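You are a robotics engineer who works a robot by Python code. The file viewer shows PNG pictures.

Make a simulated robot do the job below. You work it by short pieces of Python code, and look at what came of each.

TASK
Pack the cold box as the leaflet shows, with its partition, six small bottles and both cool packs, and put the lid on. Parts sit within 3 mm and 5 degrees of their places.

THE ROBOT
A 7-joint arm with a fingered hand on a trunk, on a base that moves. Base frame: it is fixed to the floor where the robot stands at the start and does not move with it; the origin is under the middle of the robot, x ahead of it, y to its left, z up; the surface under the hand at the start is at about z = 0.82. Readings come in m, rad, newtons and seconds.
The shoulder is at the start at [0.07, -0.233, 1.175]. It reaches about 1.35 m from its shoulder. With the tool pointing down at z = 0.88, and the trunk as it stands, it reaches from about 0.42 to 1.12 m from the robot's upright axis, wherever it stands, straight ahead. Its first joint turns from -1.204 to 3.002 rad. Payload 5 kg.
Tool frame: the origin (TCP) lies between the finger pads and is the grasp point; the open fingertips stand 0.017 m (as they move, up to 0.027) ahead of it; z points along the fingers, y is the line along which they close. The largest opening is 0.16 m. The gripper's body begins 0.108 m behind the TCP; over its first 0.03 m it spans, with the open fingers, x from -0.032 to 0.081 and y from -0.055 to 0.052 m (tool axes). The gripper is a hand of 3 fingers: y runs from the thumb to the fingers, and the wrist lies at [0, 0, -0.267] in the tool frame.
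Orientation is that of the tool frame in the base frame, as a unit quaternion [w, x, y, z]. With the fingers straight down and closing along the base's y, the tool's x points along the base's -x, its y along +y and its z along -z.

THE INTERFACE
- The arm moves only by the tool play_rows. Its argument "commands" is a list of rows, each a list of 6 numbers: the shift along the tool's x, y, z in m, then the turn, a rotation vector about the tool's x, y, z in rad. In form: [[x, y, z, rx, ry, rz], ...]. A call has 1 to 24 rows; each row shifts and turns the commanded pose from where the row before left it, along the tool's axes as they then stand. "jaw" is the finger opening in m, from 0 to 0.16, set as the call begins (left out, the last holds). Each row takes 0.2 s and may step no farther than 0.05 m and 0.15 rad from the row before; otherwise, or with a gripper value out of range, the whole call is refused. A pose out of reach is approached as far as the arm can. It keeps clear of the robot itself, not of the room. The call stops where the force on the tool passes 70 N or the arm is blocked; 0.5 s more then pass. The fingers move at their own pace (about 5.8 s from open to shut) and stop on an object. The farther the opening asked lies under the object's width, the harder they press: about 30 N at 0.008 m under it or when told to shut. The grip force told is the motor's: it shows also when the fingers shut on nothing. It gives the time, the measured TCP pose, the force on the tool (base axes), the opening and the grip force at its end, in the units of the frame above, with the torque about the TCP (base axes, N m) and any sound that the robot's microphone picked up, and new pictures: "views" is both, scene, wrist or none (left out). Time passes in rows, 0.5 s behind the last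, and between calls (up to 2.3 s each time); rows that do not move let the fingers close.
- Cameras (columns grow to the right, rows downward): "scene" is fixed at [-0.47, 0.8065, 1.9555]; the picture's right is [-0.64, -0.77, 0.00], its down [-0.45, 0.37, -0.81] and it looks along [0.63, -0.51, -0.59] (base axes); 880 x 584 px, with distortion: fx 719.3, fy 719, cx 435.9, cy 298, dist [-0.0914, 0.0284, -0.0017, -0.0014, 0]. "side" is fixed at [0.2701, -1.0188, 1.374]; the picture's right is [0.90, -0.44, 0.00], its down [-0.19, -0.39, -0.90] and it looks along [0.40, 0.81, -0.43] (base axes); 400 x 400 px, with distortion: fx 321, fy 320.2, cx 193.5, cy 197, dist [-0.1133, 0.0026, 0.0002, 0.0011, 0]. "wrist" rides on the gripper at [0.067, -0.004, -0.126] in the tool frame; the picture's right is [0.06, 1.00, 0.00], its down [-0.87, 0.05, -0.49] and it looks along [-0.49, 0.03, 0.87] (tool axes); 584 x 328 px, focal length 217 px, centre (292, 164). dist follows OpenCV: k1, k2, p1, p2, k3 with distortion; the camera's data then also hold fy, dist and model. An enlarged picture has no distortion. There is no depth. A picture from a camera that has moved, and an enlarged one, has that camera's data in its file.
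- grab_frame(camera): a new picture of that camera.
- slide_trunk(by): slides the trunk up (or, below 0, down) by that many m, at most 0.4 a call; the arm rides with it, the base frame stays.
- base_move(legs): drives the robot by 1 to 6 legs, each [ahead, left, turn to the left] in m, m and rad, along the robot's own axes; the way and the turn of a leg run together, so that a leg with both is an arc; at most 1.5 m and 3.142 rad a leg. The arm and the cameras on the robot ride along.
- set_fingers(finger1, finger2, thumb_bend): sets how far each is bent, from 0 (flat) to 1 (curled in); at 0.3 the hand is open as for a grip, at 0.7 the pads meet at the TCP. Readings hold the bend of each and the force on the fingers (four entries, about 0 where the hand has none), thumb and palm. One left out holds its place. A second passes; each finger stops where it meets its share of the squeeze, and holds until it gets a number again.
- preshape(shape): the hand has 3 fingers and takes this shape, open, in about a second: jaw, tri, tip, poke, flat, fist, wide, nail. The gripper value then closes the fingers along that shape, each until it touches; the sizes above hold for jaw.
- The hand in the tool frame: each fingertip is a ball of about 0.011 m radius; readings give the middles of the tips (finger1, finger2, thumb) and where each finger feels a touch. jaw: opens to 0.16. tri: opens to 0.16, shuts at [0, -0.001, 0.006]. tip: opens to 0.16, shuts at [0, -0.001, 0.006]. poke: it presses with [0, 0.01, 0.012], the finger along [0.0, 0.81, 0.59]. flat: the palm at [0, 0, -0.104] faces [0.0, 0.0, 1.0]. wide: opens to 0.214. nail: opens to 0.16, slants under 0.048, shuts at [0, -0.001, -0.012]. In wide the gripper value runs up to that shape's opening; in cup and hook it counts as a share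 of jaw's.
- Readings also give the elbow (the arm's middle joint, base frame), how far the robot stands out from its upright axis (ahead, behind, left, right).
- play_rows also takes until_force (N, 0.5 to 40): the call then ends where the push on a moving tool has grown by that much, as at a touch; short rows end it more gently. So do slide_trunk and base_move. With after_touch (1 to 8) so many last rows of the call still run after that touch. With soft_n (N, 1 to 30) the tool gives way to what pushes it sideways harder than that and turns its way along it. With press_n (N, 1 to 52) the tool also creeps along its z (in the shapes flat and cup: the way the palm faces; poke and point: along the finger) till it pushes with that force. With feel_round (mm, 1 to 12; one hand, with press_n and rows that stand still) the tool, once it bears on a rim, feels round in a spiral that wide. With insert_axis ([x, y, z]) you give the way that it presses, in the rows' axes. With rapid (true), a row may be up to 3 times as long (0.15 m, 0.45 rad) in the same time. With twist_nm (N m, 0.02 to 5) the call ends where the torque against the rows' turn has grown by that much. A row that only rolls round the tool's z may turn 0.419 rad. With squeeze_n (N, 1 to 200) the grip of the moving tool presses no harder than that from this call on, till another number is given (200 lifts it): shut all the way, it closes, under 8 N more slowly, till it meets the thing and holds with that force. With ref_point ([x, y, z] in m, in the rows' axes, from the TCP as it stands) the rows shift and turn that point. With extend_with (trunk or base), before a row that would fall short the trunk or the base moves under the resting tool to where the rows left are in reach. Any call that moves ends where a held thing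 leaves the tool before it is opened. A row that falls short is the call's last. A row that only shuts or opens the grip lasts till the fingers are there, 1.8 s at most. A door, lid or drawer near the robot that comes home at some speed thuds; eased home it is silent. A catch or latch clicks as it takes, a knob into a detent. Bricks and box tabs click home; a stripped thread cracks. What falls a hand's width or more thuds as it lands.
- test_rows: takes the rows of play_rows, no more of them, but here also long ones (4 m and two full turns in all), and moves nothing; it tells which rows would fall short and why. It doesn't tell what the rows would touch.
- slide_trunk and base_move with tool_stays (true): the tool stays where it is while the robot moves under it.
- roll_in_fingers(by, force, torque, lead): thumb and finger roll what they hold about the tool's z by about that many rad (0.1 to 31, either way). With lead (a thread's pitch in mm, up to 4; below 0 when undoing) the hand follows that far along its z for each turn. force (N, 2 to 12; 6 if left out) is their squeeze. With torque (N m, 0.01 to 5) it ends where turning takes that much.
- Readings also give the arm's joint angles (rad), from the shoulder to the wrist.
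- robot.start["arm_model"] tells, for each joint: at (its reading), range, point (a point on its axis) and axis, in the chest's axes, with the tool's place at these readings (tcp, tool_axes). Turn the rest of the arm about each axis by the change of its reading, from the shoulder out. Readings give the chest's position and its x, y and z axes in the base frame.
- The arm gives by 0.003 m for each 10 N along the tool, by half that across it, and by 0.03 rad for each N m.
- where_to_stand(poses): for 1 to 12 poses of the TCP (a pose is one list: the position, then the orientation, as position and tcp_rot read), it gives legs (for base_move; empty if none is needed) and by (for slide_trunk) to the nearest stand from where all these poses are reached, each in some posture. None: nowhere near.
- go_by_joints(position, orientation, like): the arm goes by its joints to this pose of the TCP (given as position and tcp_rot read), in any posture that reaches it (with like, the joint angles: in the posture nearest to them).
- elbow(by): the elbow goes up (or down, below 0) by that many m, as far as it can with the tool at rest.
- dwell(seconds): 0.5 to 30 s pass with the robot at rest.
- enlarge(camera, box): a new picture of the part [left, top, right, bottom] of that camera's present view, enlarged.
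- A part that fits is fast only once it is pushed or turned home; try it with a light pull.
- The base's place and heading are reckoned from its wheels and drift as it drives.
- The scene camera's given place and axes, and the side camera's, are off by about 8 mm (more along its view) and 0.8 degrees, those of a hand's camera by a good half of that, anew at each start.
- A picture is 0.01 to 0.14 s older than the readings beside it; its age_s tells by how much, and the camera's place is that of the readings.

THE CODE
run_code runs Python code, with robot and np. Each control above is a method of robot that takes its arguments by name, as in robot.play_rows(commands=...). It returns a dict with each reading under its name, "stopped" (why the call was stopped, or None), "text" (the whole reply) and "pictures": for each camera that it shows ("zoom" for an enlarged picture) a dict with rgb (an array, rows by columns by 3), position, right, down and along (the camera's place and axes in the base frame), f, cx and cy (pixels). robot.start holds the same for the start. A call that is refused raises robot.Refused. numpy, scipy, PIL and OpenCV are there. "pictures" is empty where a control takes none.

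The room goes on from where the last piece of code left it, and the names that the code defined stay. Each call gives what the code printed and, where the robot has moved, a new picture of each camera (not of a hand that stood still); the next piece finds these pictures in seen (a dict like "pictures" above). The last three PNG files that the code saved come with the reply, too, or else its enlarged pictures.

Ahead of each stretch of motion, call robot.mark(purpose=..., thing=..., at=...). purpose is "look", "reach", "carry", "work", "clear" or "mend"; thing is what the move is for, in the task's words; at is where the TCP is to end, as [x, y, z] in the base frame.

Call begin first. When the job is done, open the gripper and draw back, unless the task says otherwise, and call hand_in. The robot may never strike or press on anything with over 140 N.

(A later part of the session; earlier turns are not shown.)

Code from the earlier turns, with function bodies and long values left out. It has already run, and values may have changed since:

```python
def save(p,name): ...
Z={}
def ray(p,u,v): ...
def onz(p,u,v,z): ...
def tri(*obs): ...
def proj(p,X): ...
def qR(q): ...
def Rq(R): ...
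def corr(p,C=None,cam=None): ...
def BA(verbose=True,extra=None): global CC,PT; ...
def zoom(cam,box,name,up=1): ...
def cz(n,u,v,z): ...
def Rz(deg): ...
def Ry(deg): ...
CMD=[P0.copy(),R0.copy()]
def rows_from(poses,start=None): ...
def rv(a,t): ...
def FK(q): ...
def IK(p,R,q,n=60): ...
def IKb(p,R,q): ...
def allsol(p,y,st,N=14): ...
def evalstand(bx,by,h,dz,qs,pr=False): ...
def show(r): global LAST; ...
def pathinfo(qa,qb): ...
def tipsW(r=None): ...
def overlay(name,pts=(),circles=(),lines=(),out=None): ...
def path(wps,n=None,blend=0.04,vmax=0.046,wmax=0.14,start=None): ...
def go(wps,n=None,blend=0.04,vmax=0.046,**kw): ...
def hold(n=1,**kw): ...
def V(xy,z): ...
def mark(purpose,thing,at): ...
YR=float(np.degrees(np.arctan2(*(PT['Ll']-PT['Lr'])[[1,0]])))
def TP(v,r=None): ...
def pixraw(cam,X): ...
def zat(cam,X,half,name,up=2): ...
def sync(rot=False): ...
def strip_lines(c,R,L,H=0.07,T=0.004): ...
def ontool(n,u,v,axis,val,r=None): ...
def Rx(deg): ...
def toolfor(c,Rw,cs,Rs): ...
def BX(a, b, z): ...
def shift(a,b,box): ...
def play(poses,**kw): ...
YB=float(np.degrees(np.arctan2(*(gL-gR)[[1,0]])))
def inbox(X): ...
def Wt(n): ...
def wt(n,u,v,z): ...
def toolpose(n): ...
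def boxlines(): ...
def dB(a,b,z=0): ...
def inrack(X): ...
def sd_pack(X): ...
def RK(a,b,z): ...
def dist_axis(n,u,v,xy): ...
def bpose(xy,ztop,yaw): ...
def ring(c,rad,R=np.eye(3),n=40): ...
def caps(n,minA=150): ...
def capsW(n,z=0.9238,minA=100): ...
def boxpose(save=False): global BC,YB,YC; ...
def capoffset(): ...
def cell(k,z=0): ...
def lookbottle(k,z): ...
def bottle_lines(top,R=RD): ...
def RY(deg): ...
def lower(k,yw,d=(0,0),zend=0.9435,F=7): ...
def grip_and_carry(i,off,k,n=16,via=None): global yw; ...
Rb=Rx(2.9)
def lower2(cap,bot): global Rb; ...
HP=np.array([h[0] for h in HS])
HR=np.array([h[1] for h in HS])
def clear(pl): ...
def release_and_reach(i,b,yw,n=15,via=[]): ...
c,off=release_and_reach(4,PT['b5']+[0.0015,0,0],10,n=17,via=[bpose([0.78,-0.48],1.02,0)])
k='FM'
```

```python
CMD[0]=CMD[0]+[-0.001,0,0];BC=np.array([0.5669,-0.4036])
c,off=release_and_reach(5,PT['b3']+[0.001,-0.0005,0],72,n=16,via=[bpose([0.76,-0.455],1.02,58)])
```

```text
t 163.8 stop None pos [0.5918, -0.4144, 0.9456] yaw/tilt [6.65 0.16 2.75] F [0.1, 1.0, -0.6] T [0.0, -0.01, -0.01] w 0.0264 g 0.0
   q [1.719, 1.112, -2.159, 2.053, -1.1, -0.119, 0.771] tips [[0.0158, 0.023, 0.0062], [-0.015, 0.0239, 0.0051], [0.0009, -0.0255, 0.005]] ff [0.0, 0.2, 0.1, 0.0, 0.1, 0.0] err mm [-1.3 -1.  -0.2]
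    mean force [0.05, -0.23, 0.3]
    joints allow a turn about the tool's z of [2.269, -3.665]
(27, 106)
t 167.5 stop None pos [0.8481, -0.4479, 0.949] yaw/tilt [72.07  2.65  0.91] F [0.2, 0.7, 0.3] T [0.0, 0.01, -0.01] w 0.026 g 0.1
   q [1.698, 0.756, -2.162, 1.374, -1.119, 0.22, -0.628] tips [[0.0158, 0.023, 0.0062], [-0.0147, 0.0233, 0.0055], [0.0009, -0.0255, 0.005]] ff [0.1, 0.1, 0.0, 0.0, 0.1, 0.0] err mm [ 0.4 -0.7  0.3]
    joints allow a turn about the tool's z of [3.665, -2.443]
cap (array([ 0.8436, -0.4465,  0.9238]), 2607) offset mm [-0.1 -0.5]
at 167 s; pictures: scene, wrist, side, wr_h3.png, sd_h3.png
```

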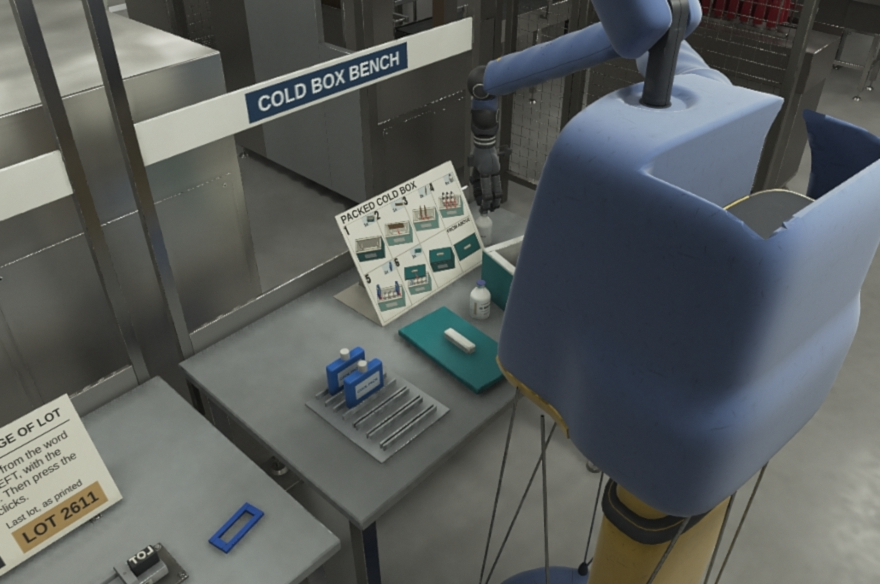

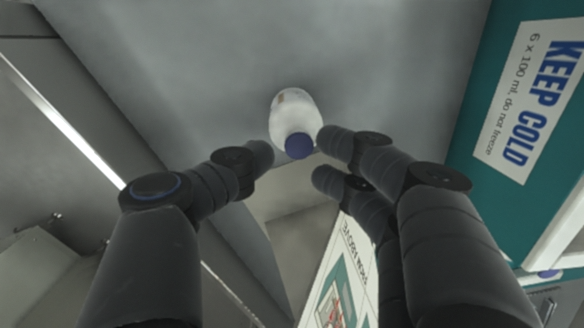

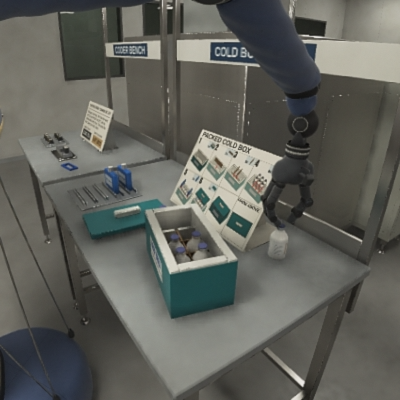

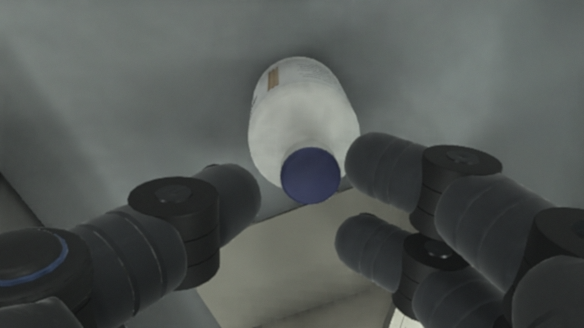

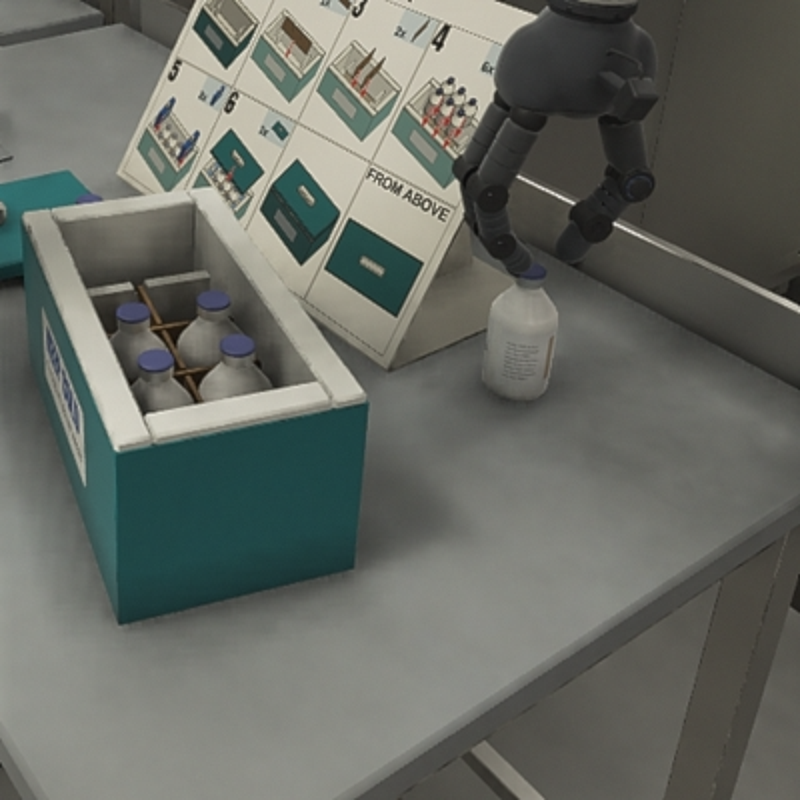

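```python
k='FL';grip_and_carry(5,off,k,n=17,via=[(V(CMD[0]+[0,-0.003,0],1.04),CMD[1]),bpose([0.75,-0.43],1.088,50)])
```

```text
t 168.9 stop None pos [0.8474, -0.4486, 0.9248] yaw/tilt [72.16  2.55  0.98] F [-0.2, -0.1, -0.1] T [-0.01, 0.04, -0.01] w 0.0316 g 0.1
   q [1.662, 0.749, -2.161, 1.354, -1.093, 0.208, -0.632] tips [[0.0145, 0.0265, 0.006], [-0.0144, 0.0258, 0.0048], [-0.0003, -0.0278, 0.005]] ff [0.0, 0.1, 0.0, 0.0, 0.1, 0.0] err mm [-0.2 -1.1  0.5]
    joints allow a turn about the tool's z of [3.84, -2.443]
t 170.4 stop None pos [0.8475, -0.4487, 0.9244] yaw/tilt [72.16  2.55  0.98] F [0.4, 0.6, 0.5] T [-0.01, 0.02, 0.0] w 0.0105 g 11.6
   q [1.662, 0.749, -2.161, 1.354, -1.093, 0.206, -0.632] tips [[0.015, 0.0183, 0.0065], [-0.0153, 0.0176, 0.0065], [-0.0002, -0.0144, 0.005]] ff [6.8, 6.9, 0.0, 0.0, 11.3, 0.0] err mm [-0.1 -1.2  0.1]
    mean force [0.05, -0.05, 0.21]
    touch [[0.009, 0.0117, 0.006], [-0.0087, 0.0118, 0.0055], [-0.001, -0.0056, 0.0041]]
    joints allow a turn about the tool's z of [3.84, -2.443]
t 175.1 stop None pos [0.6043, -0.3598, 1.0653] yaw/tilt [6.76 0.17 2.86] F [0.2, 0.8, -0.9] T [0.01, -0.04, 0.04] w 0.0098 g 18.6
   q [1.819, 1.068, -2.002, 2.15, -1.29, 0.007, 0.937] tips [[0.0144, 0.0163, 0.0061], [-0.015, 0.0164, 0.0056], [-0.0002, -0.0144, 0.005]] ff [10.7, 9.2, 0.0, 0.0, 16.9, 0.1] err mm [ 1.2 -1.4 -0.4]
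    touch [[0.0088, 0.012, 0.0055], [-0.0084, 0.0117, 0.0061], [-0.0012, -0.0051, 0.0046]]
    joints allow a turn about the tool's z of [2.094, -3.84]
[ 0.6052 -0.3572  1.0664] [ 0.6031 -0.3584  1.0657]
at 175 s; pictures: scene, wrist, side, sd_h3.png, wr_h3.png
```

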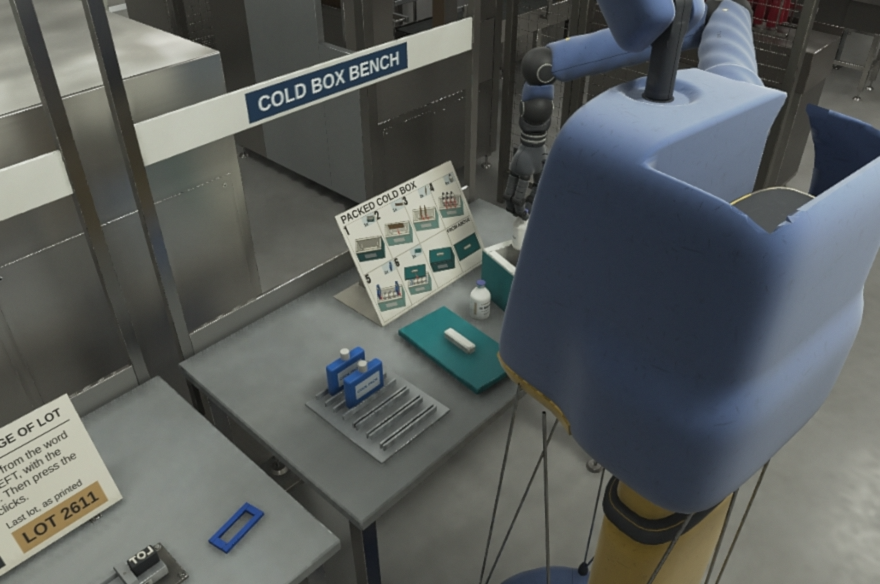

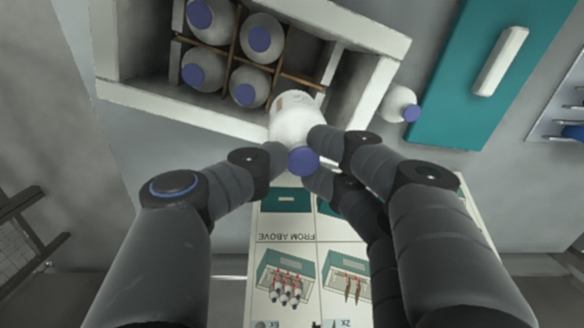

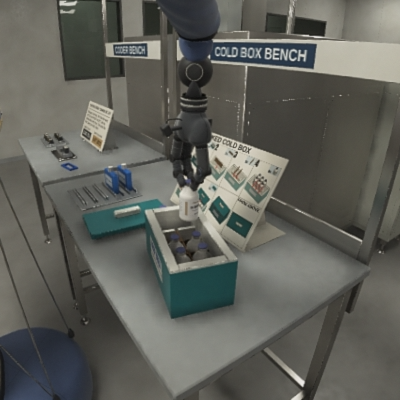

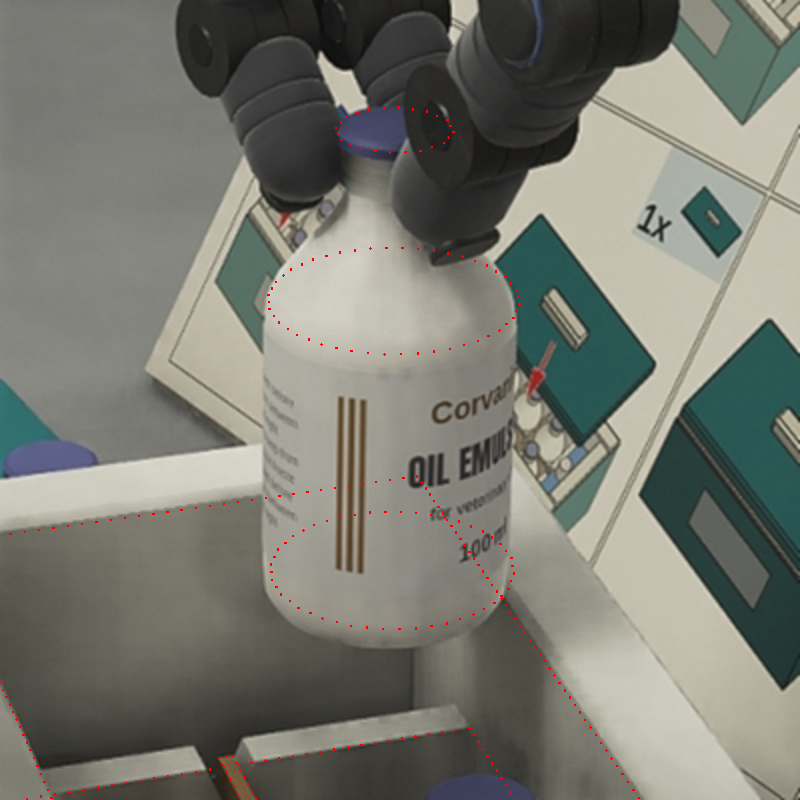

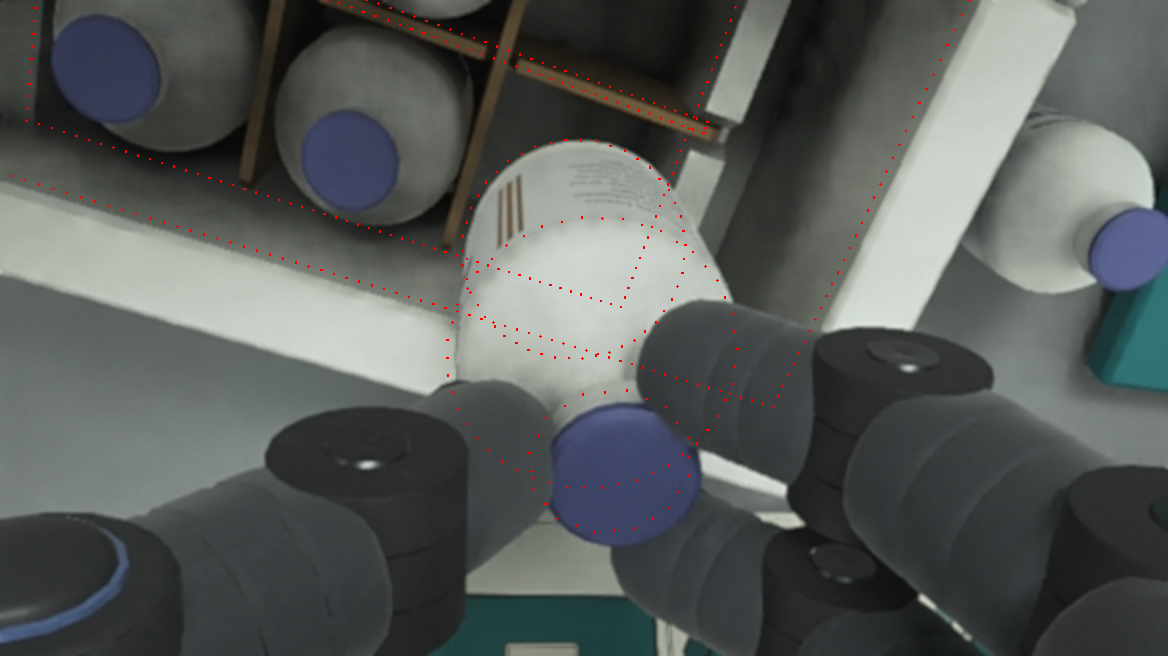

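```python
r=lower2((-0.6,0.6),(0.4,0.3))
print(inbox(PT['b6']))
def boxclear(pl):
    m=9
    for p,R in pl:
        X=(Rz(90-YB)@(p+HP@R.T-V(BC,0)).T).T
        d=np.maximum(np.abs(X-[0,0,0.8875])-[0.075,0.1415,0.0675],0);m=min(m,(np.linalg.norm(d,axis=1)-HR).min())
    return round(m*1000)
for y in (-8,10,25,40,55,-45,-60): print(y,boxclear([bpose(PT['b6'],0.925,y)]))
```

```text
shift [-0.4243 -0.7348] tilt [ 0.573  -0.1719]
t 181.2 stop stopped in row 24: the force on the tool changed by as much as was asked; the commanded pose now lies on the row's line, as far along as the tool got pos [0.6017, -0.3601, 0.9442] yaw/tilt [ 6.78 -0.52  2.9 ] F [-0.6, 0.1, -0.7] T [0.0, -0.03, 0.0] w 0.0091 g 18.0
   q [1.644, 1.038, -2.072, 2.07, -1.119, -0.154, 0.862] tips [[0.015, 0.0168, 0.0055], [-0.015, 0.0164, 0.0056], [-0.0002, -0.0154, 0.0044]] ff [10.9, 9.6, 0.0, 0.0, 16.3, 0.1] err mm [-0.8 -1.1 -0. ]
    touch [[0.0097, 0.0118, 0.0046], [-0.0088, 0.0109, 0.0052], [-0.0008, -0.006, 0.0047]]
    joints allow a turn about the tool's z of [2.094, -3.84]
    stopped in row 24 the force on the tool changed by as much as was asked; the commanded pose now lies on the row's line, as far along as the tool got
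[ 0.6021 -0.3582  0.9434] [ 0.6025 -0.359   0.9442]
box [ 0.5667 -0.4043] 81.55 n 4 res 0.9
[-10.8 205.6 925.1]
-8 -10
10 -8
25 -2
40 8
55 21
-45 0
-60 10
at 181 s; pictures: scene, wrist, side, sd_h3.png, wr_h3.png
```

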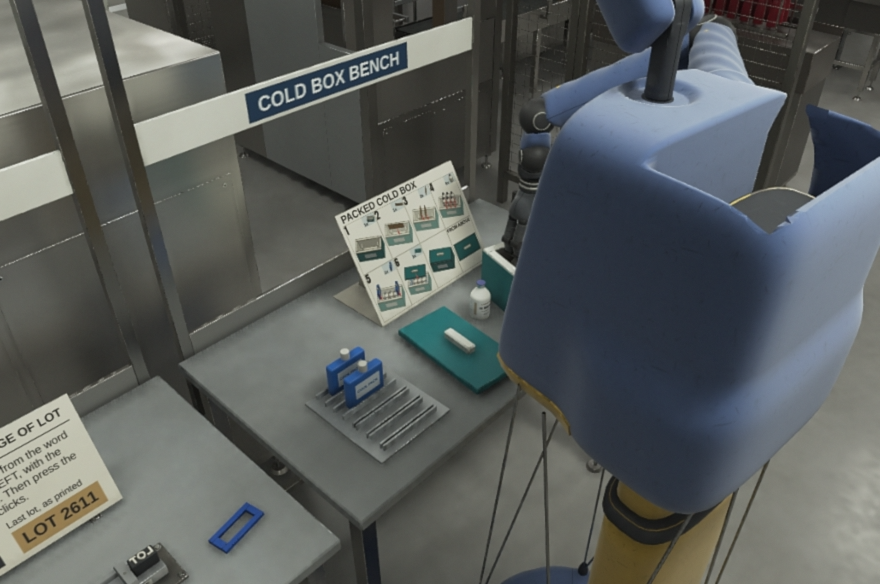

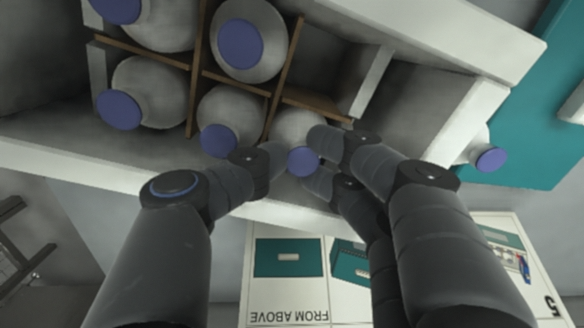

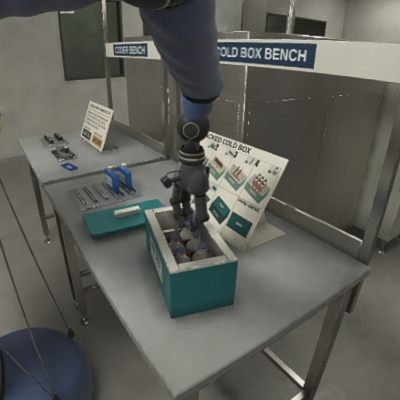

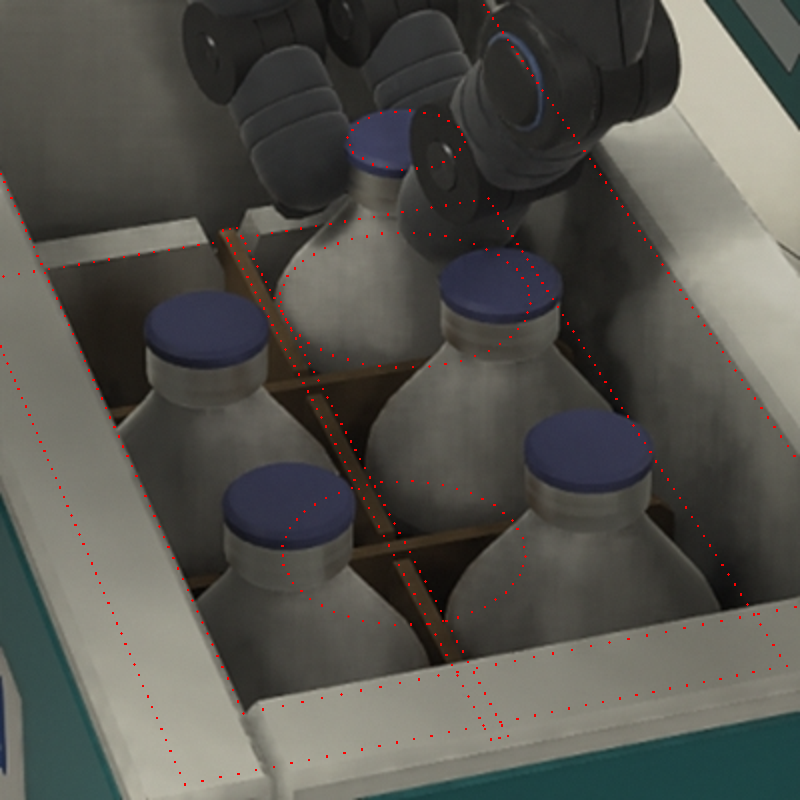

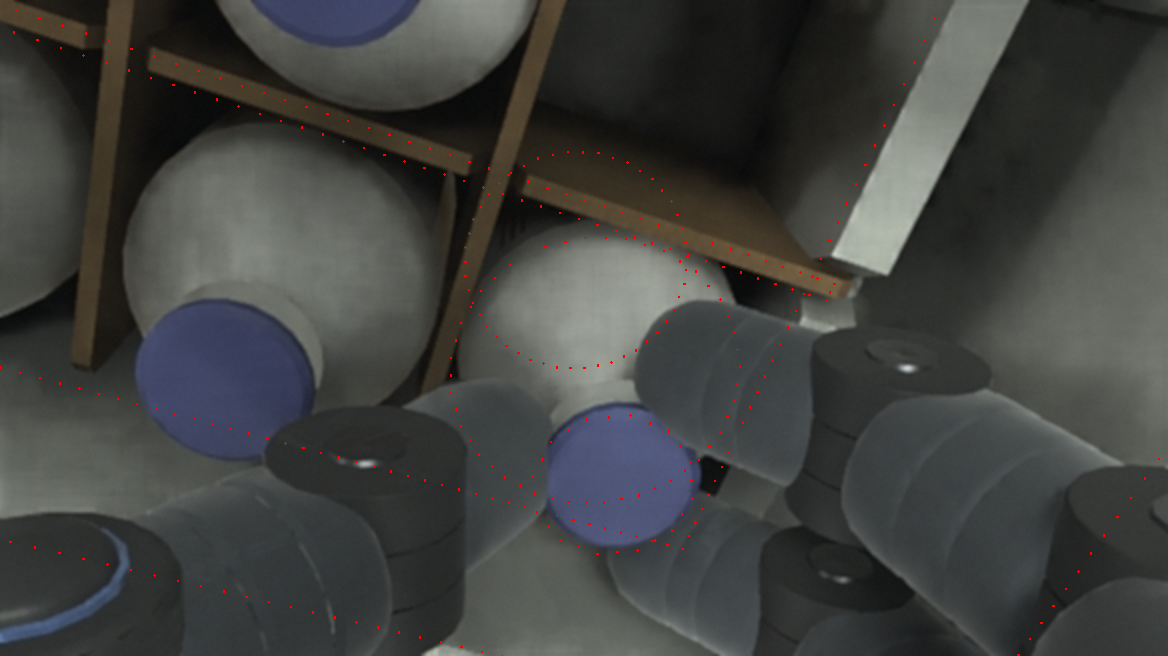

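```python
BC=np.array([0.5669,-0.4036])
c,off=release_and_reach(6,PT['b6'],48,n=13)
```

```text
t 182.4 stop None pos [0.6015, -0.3595, 0.9433] yaw/tilt [ 6.78 -0.52  2.9 ] F [0.5, 0.5, -0.2] T [0.01, 0.0, 0.01] w 0.0259 g 0.2
   q [1.644, 1.038, -2.072, 2.07, -1.119, -0.155, 0.862] tips [[0.0149, 0.0243, 0.0075], [-0.0147, 0.0241, 0.0063], [0.0, -0.0247, 0.0047]] ff [0.1, 0.0, 0.0, 0.0, 0.4, 0.1] err mm [-1.  -0.5 -0.9]
    mean force [-0.21, 0.49, 0.54]
    joints allow a turn about the tool's z of [2.094, -3.84]
(151, 342)
t 185.4 stop None pos [0.5916, -0.2015, 0.9473] yaw/tilt [47.87  2.12  1.94] F [0.4, -1.2, 0.1] T [-0.01, 0.02, 0.0] w 0.0259 g 0.0
   q [1.623, 0.74, -2.047, 2.105, -1.147, -0.147, 0.48] tips [[0.0144, 0.0242, 0.0062], [-0.0147, 0.0241, 0.0063], [0.0, -0.0247, 0.0047]] ff [0.0, 0.1, 0.1, 0.0, 0.0, 0.0] err mm [ 1.2  1.5 -1.4]
    joints allow a turn about the tool's z of [2.443, -3.491]
cap (array([ 0.5867, -0.1991,  0.9238]), 2693) offset mm [-0.2 -2.4]
at 185 s; pictures: scene, wrist, side, wr_h3.png, sd_h3.png
```

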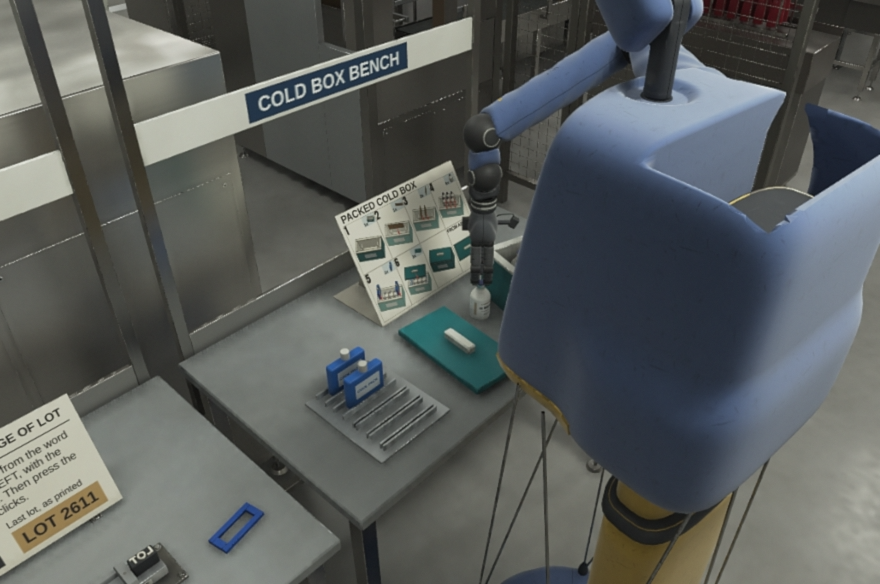

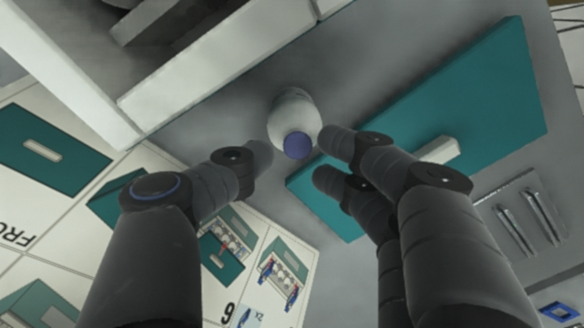

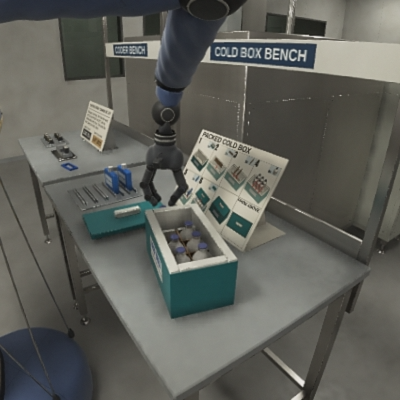

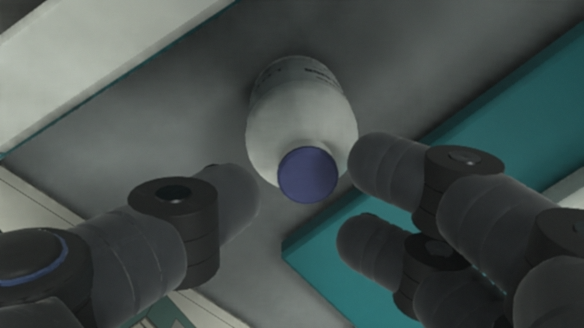

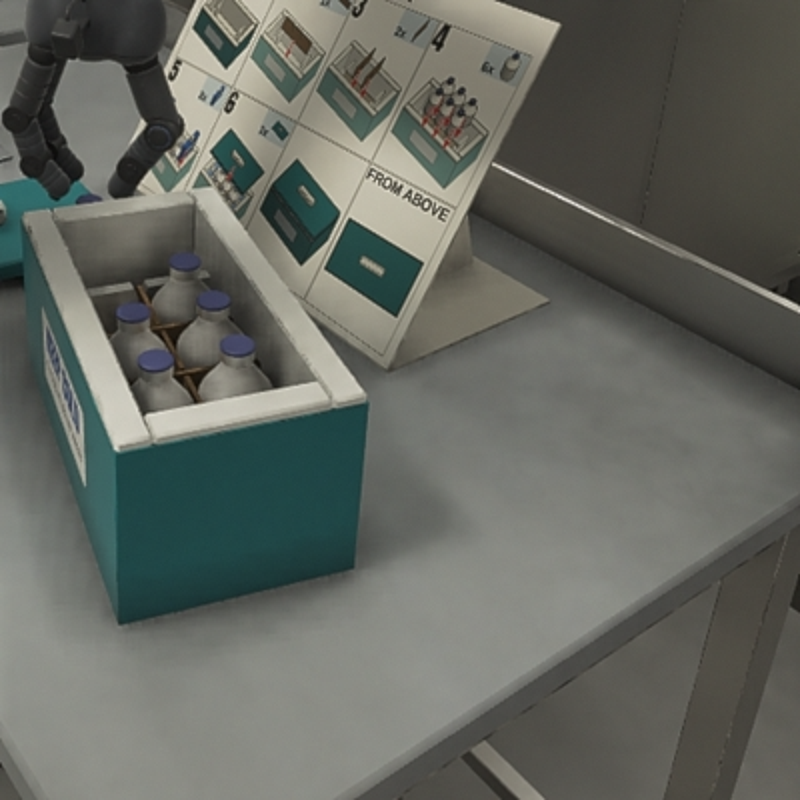

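```python
k='NL';grip_and_carry(6,off*0.7,k,n=16,via=[(V(CMD[0],1.095),Ry(30)@Rb.T)])
```

```text
t 186.9 stop None pos [0.5899, -0.2045, 0.9233] yaw/tilt [47.87  2.01  1.99] F [0.0, -0.4, -0.4] T [0.01, -0.05, 0.0] w 0.0308 g 0.0
   q [1.587, 0.74, -2.056, 2.082, -1.126, -0.176, 0.454] tips [[0.0151, 0.0258, 0.0063], [-0.0157, 0.0263, 0.0065], [-0.0001, -0.0276, 0.0051]] ff [0.1, 0.0, 0.0, 0.0, 0.0, 0.0] err mm [-0.4 -0.2 -1. ]
    joints allow a turn about the tool's z of [2.618, -3.491]
t 188.5 stop None pos [0.5899, -0.2043, 0.9231] yaw/tilt [47.87  1.96  1.89] F [-0.7, 0.1, 0.0] T [0.01, 0.0, 0.02] w 0.0099 g 12.9
   q [1.587, 0.74, -2.056, 2.082, -1.126, -0.176, 0.454] tips [[0.0153, 0.014, 0.005], [-0.0146, 0.0178, 0.0072], [0.0002, -0.0149, 0.0048]] ff [4.8, 9.2, 0.1, 0.0, 11.2, 0.0] err mm [-0.4  0.  -1.2]
    mean force [-0.15, 0.19, 0.11]
    touch [[0.0074, 0.0112, 0.0045], [-0.0101, 0.0121, 0.0054], [-0.0018, -0.0063, 0.0046]]
    joints allow a turn about the tool's z of [2.618, -3.491]
t 192.1 stop None pos [0.5432, -0.3497, 1.0651] yaw/tilt [-23.29  -1.32   2.42] F [0.2, -1.6, -1.6] T [0.01, -0.04, -0.01] w 0.0094 g 18.1
   q [1.871, 1.114, -2.072, 2.307, -1.267, -0.063, 1.559] tips [[0.0153, 0.0123, 0.0051], [-0.0146, 0.0178, 0.0072], [0.0003, -0.0146, 0.0038]] ff [7.5, 14.0, 0.0, 0.0, 17.1, 0.0] err mm [-2.2  0.1 -0.6]
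    touch [[0.0078, 0.0095, 0.0062], [-0.0102, 0.0125, 0.0061], [-0.0025, -0.0054, 0.0052]]
    joints allow a turn about the tool's z of [1.396, -4.538]
[ 0.5441 -0.3505  1.0644] [ 0.5454 -0.3498  1.0657]
at 192 s; pictures: scene, wrist, side, sd_h3.png, wr_h3.png
```

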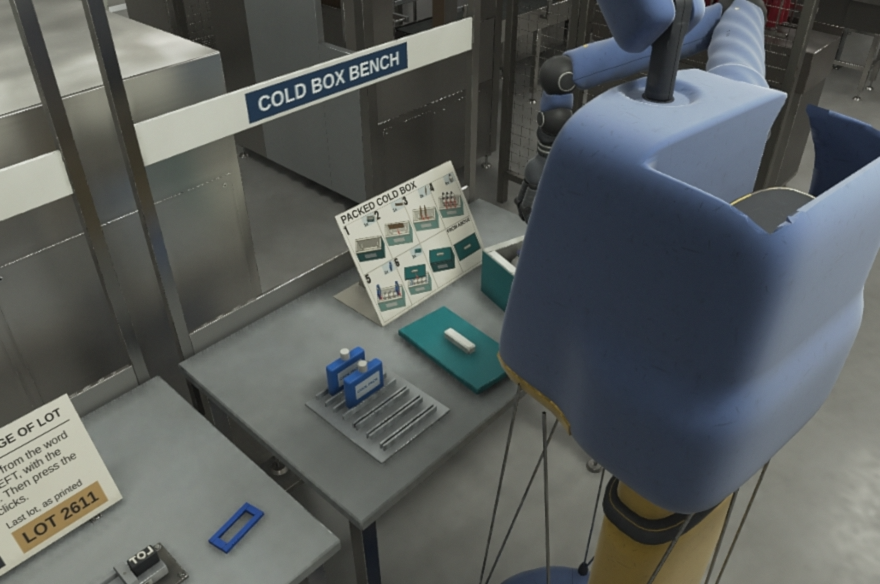

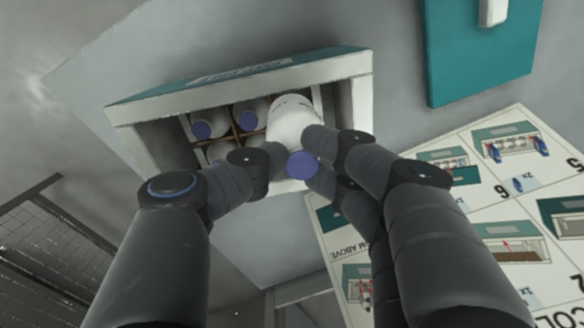

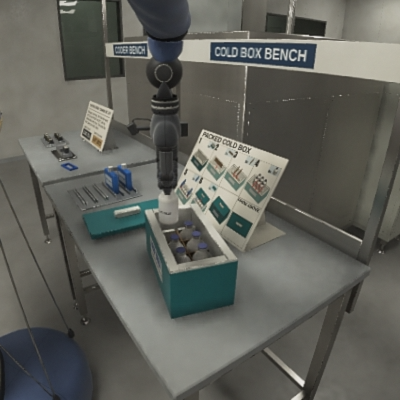

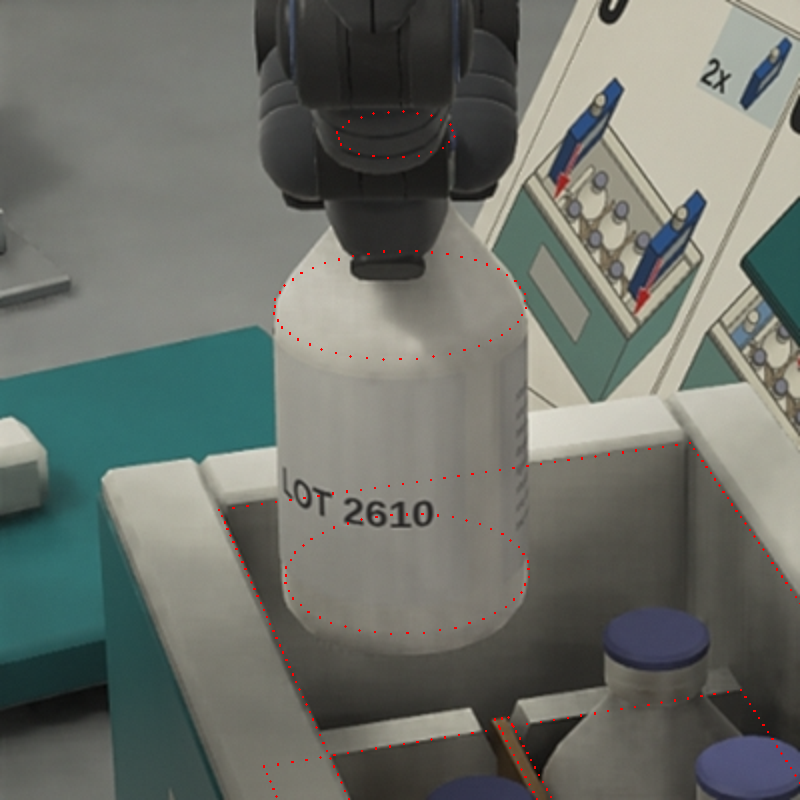

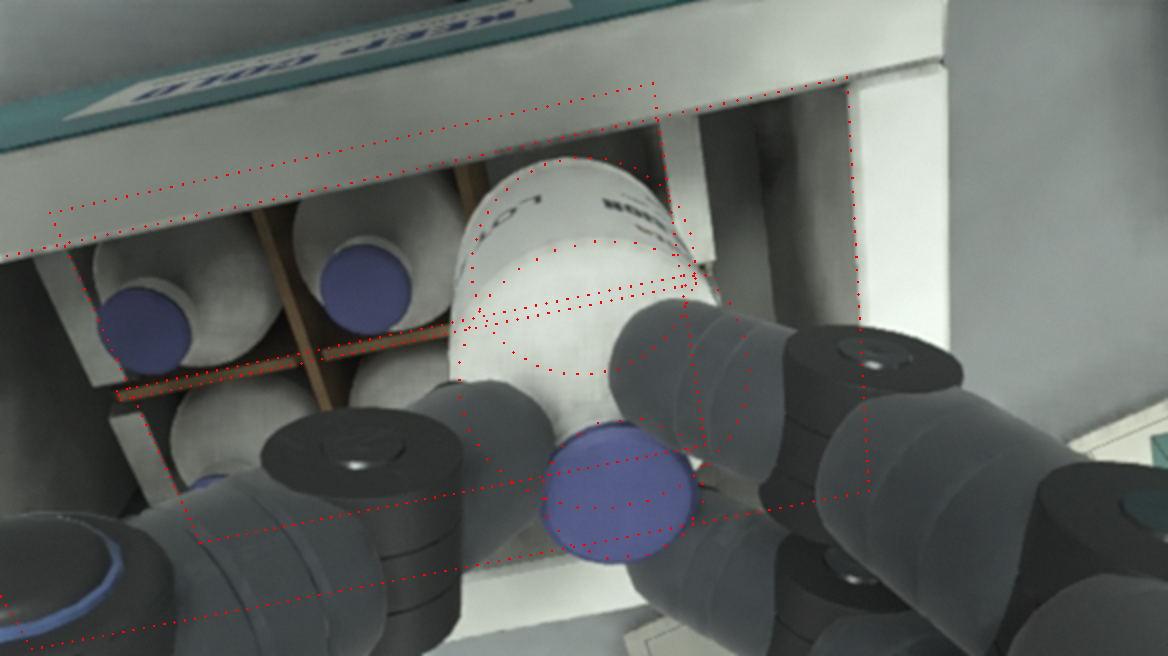

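```python
r=lower2((-0.5,-0.8),(0.3,-2.6))
```

```text
shift [-0.2759  0.9022] tilt [ 0.4584 -1.0313]
t 197.8 stop None pos [0.5456, -0.3486, 0.942] yaw/tilt [-23.37  -1.98   3.34] F [-0.8, -0.6, -0.1] T [0.04, -0.02, -0.04] w 0.0096 g 17.6
   q [1.655, 1.082, -2.131, 2.201, -1.08, -0.25, 1.445] tips [[0.0153, 0.0123, 0.0051], [-0.0148, 0.018, 0.0065], [0.0003, -0.0146, 0.0038]] ff [7.5, 14.2, 0.0, 0.0, 17.5, 0.0] err mm [ 0.3  0.3 -1.3]
    touch [[0.0084, 0.0099, 0.0041], [-0.0111, 0.0125, 0.0062], [-0.0018, -0.0063, 0.0048]]
    joints allow a turn about the tool's z of [1.571, -4.363]
[ 0.5448 -0.3485  0.942 ] [ 0.5453 -0.3489  0.9433]
box [ 0.5667 -0.4042] 81.56 n 4 res 0.9
at 198 s; pictures: scene, wrist, side, sd_h3.png, wr_h3.png
```

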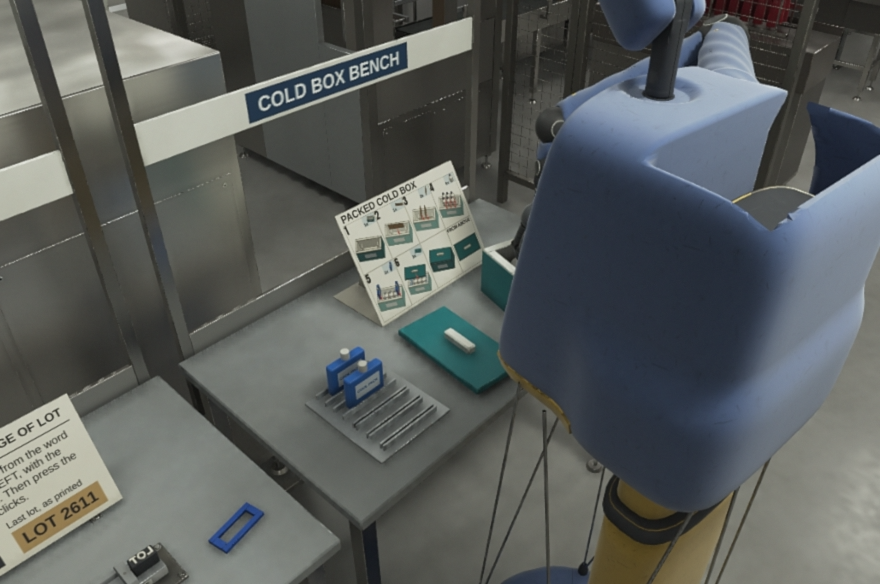

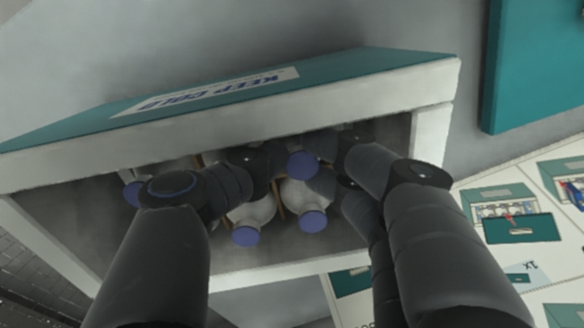

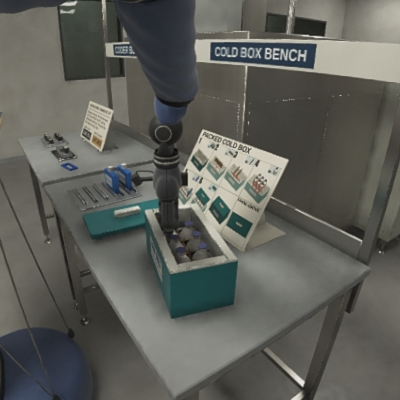

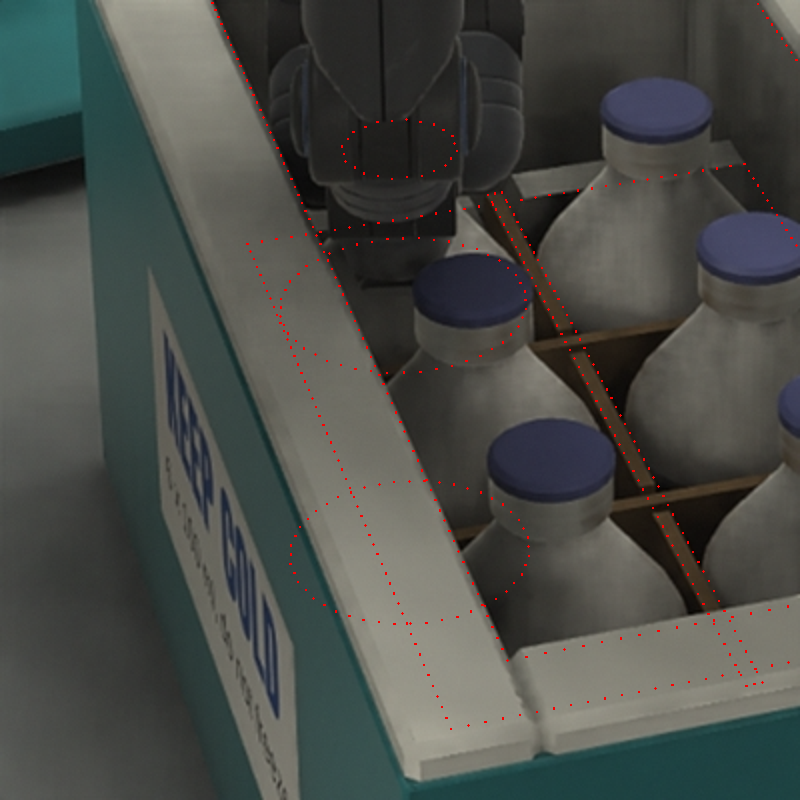

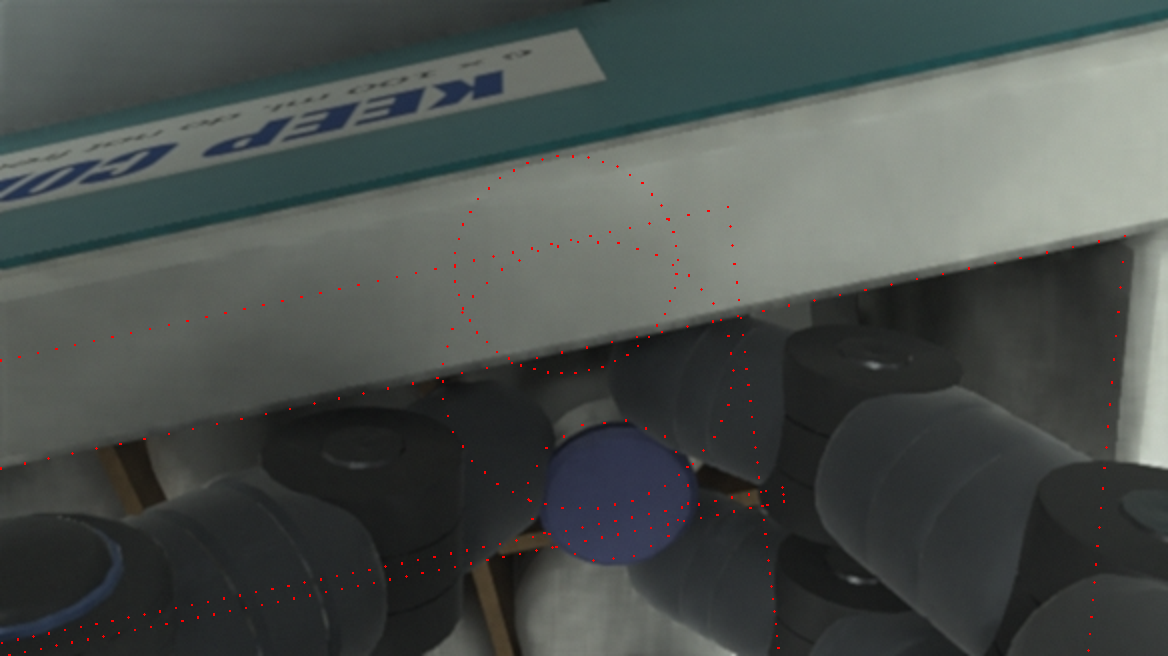

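```python
BC=np.array([0.5669,-0.4036])
zat('scene',(PT['p1']+PT['p2'])/2-[0,0,.04],0.09,'sc_h3',1);overlay('sc_h3',[PT['p1'],PT['p2']])
mark('clear','small bottle 6',V(CMD[0],1.01))
hold(1,jaw=0.026)
cp=np.array([0,0.0054,-0.0005]);Rp=Rx(3.2)
def ppose(xy,z,yaw): return toolfor(V(xy,z),Ry(yaw),cp,Rp)
b=PT['p1']
mark('reach','first cool pack',ppose(b,0.931,YR)[0])
p=CMD[0]+CMD[1]@np.array([0,0.002,0])+[0,0,0.006]
pl=path([(p,CMD[1]),(V(p,1.02),CMD[1]),ppose([0.54,-0.07],1.025,38),ppose(b,1.015,YR),ppose(b,0.958,YR)],n=22,blend=[0.002,0.045,0.1,0.045])
t=robot.test_rows(commands=rows_from(pl))['text'];print(len(pl));assert 'every row' in t,t
r=play(pl)
zoom('wrist',[200,60,380,220],'wr_h3',2);print(toolpose('wr_h3')[0],CMD[0])
overlay('wr_h3',[b],lines=ring(V(b,0.9305),0.01,n=14))
zoom('side',[140,190,250,300],'sd_h3',2)
for x in capsW('sd_h3',0.9438,60): print(inbox(x[0]),x[1])
```

```text
t 199.1 stop None pos [0.5454, -0.3483, 0.942] yaw/tilt [-23.37  -1.98   3.34] F [-1.4, -0.2, 0.8] T [-0.01, 0.01, -0.01] w 0.0264 g 0.0
   q [1.655, 1.08, -2.129, 2.199, -1.079, -0.25, 1.445] tips [[0.0141, 0.0233, 0.006], [-0.0149, 0.0239, 0.0075], [0.0005, -0.0247, 0.0055]] ff [0.1, 0.0, 0.0, 0.0, 0.4, 0.0] err mm [ 0.1  0.6 -1.3]
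    mean force [-0.32, -0.21, 0.77]
    touch [None, None, [-0.008, -0.0398, -0.0058]]
    joints allow a turn about the tool's z of [1.571, -4.363]
22
t 203.8 stop None pos [0.525, 0.2042, 0.9546] yaw/tilt [97.23  3.38 -0.54] F [0.4, 0.8, -0.9] T [0.01, -0.02, -0.01] w 0.0265 g 0.0
   q [1.655, -0.065, -2.016, 1.848, -1.11, 0.017, 0.187] tips [[0.0141, 0.0233, 0.006], [-0.0149, 0.0239, 0.0075], [0.0005, -0.0247, 0.0055]] ff [0.1, 0.1, 0.0, 0.0, 0.0, 0.0] err mm [-0.2 -0.9 -2.6]
    joints allow a turn about the tool's z of [2.793, -3.316]
[0.5257 0.2042 0.9542] [0.5252 0.2051 0.9572]
[ 25.6  54.5 943.8] 418
[-26.7  54.4 943.8] 429
[ 28.2  -0.6 943.8] 487
[-27.5   0.7 943.8] 493
[ 25.9 -56.  943.8] 574
[-28.4 -56.4 943.8] 602
at 204 s; pictures: scene, wrist, side, sc_h3.png, wr_h3.png, sd_h3.png
```

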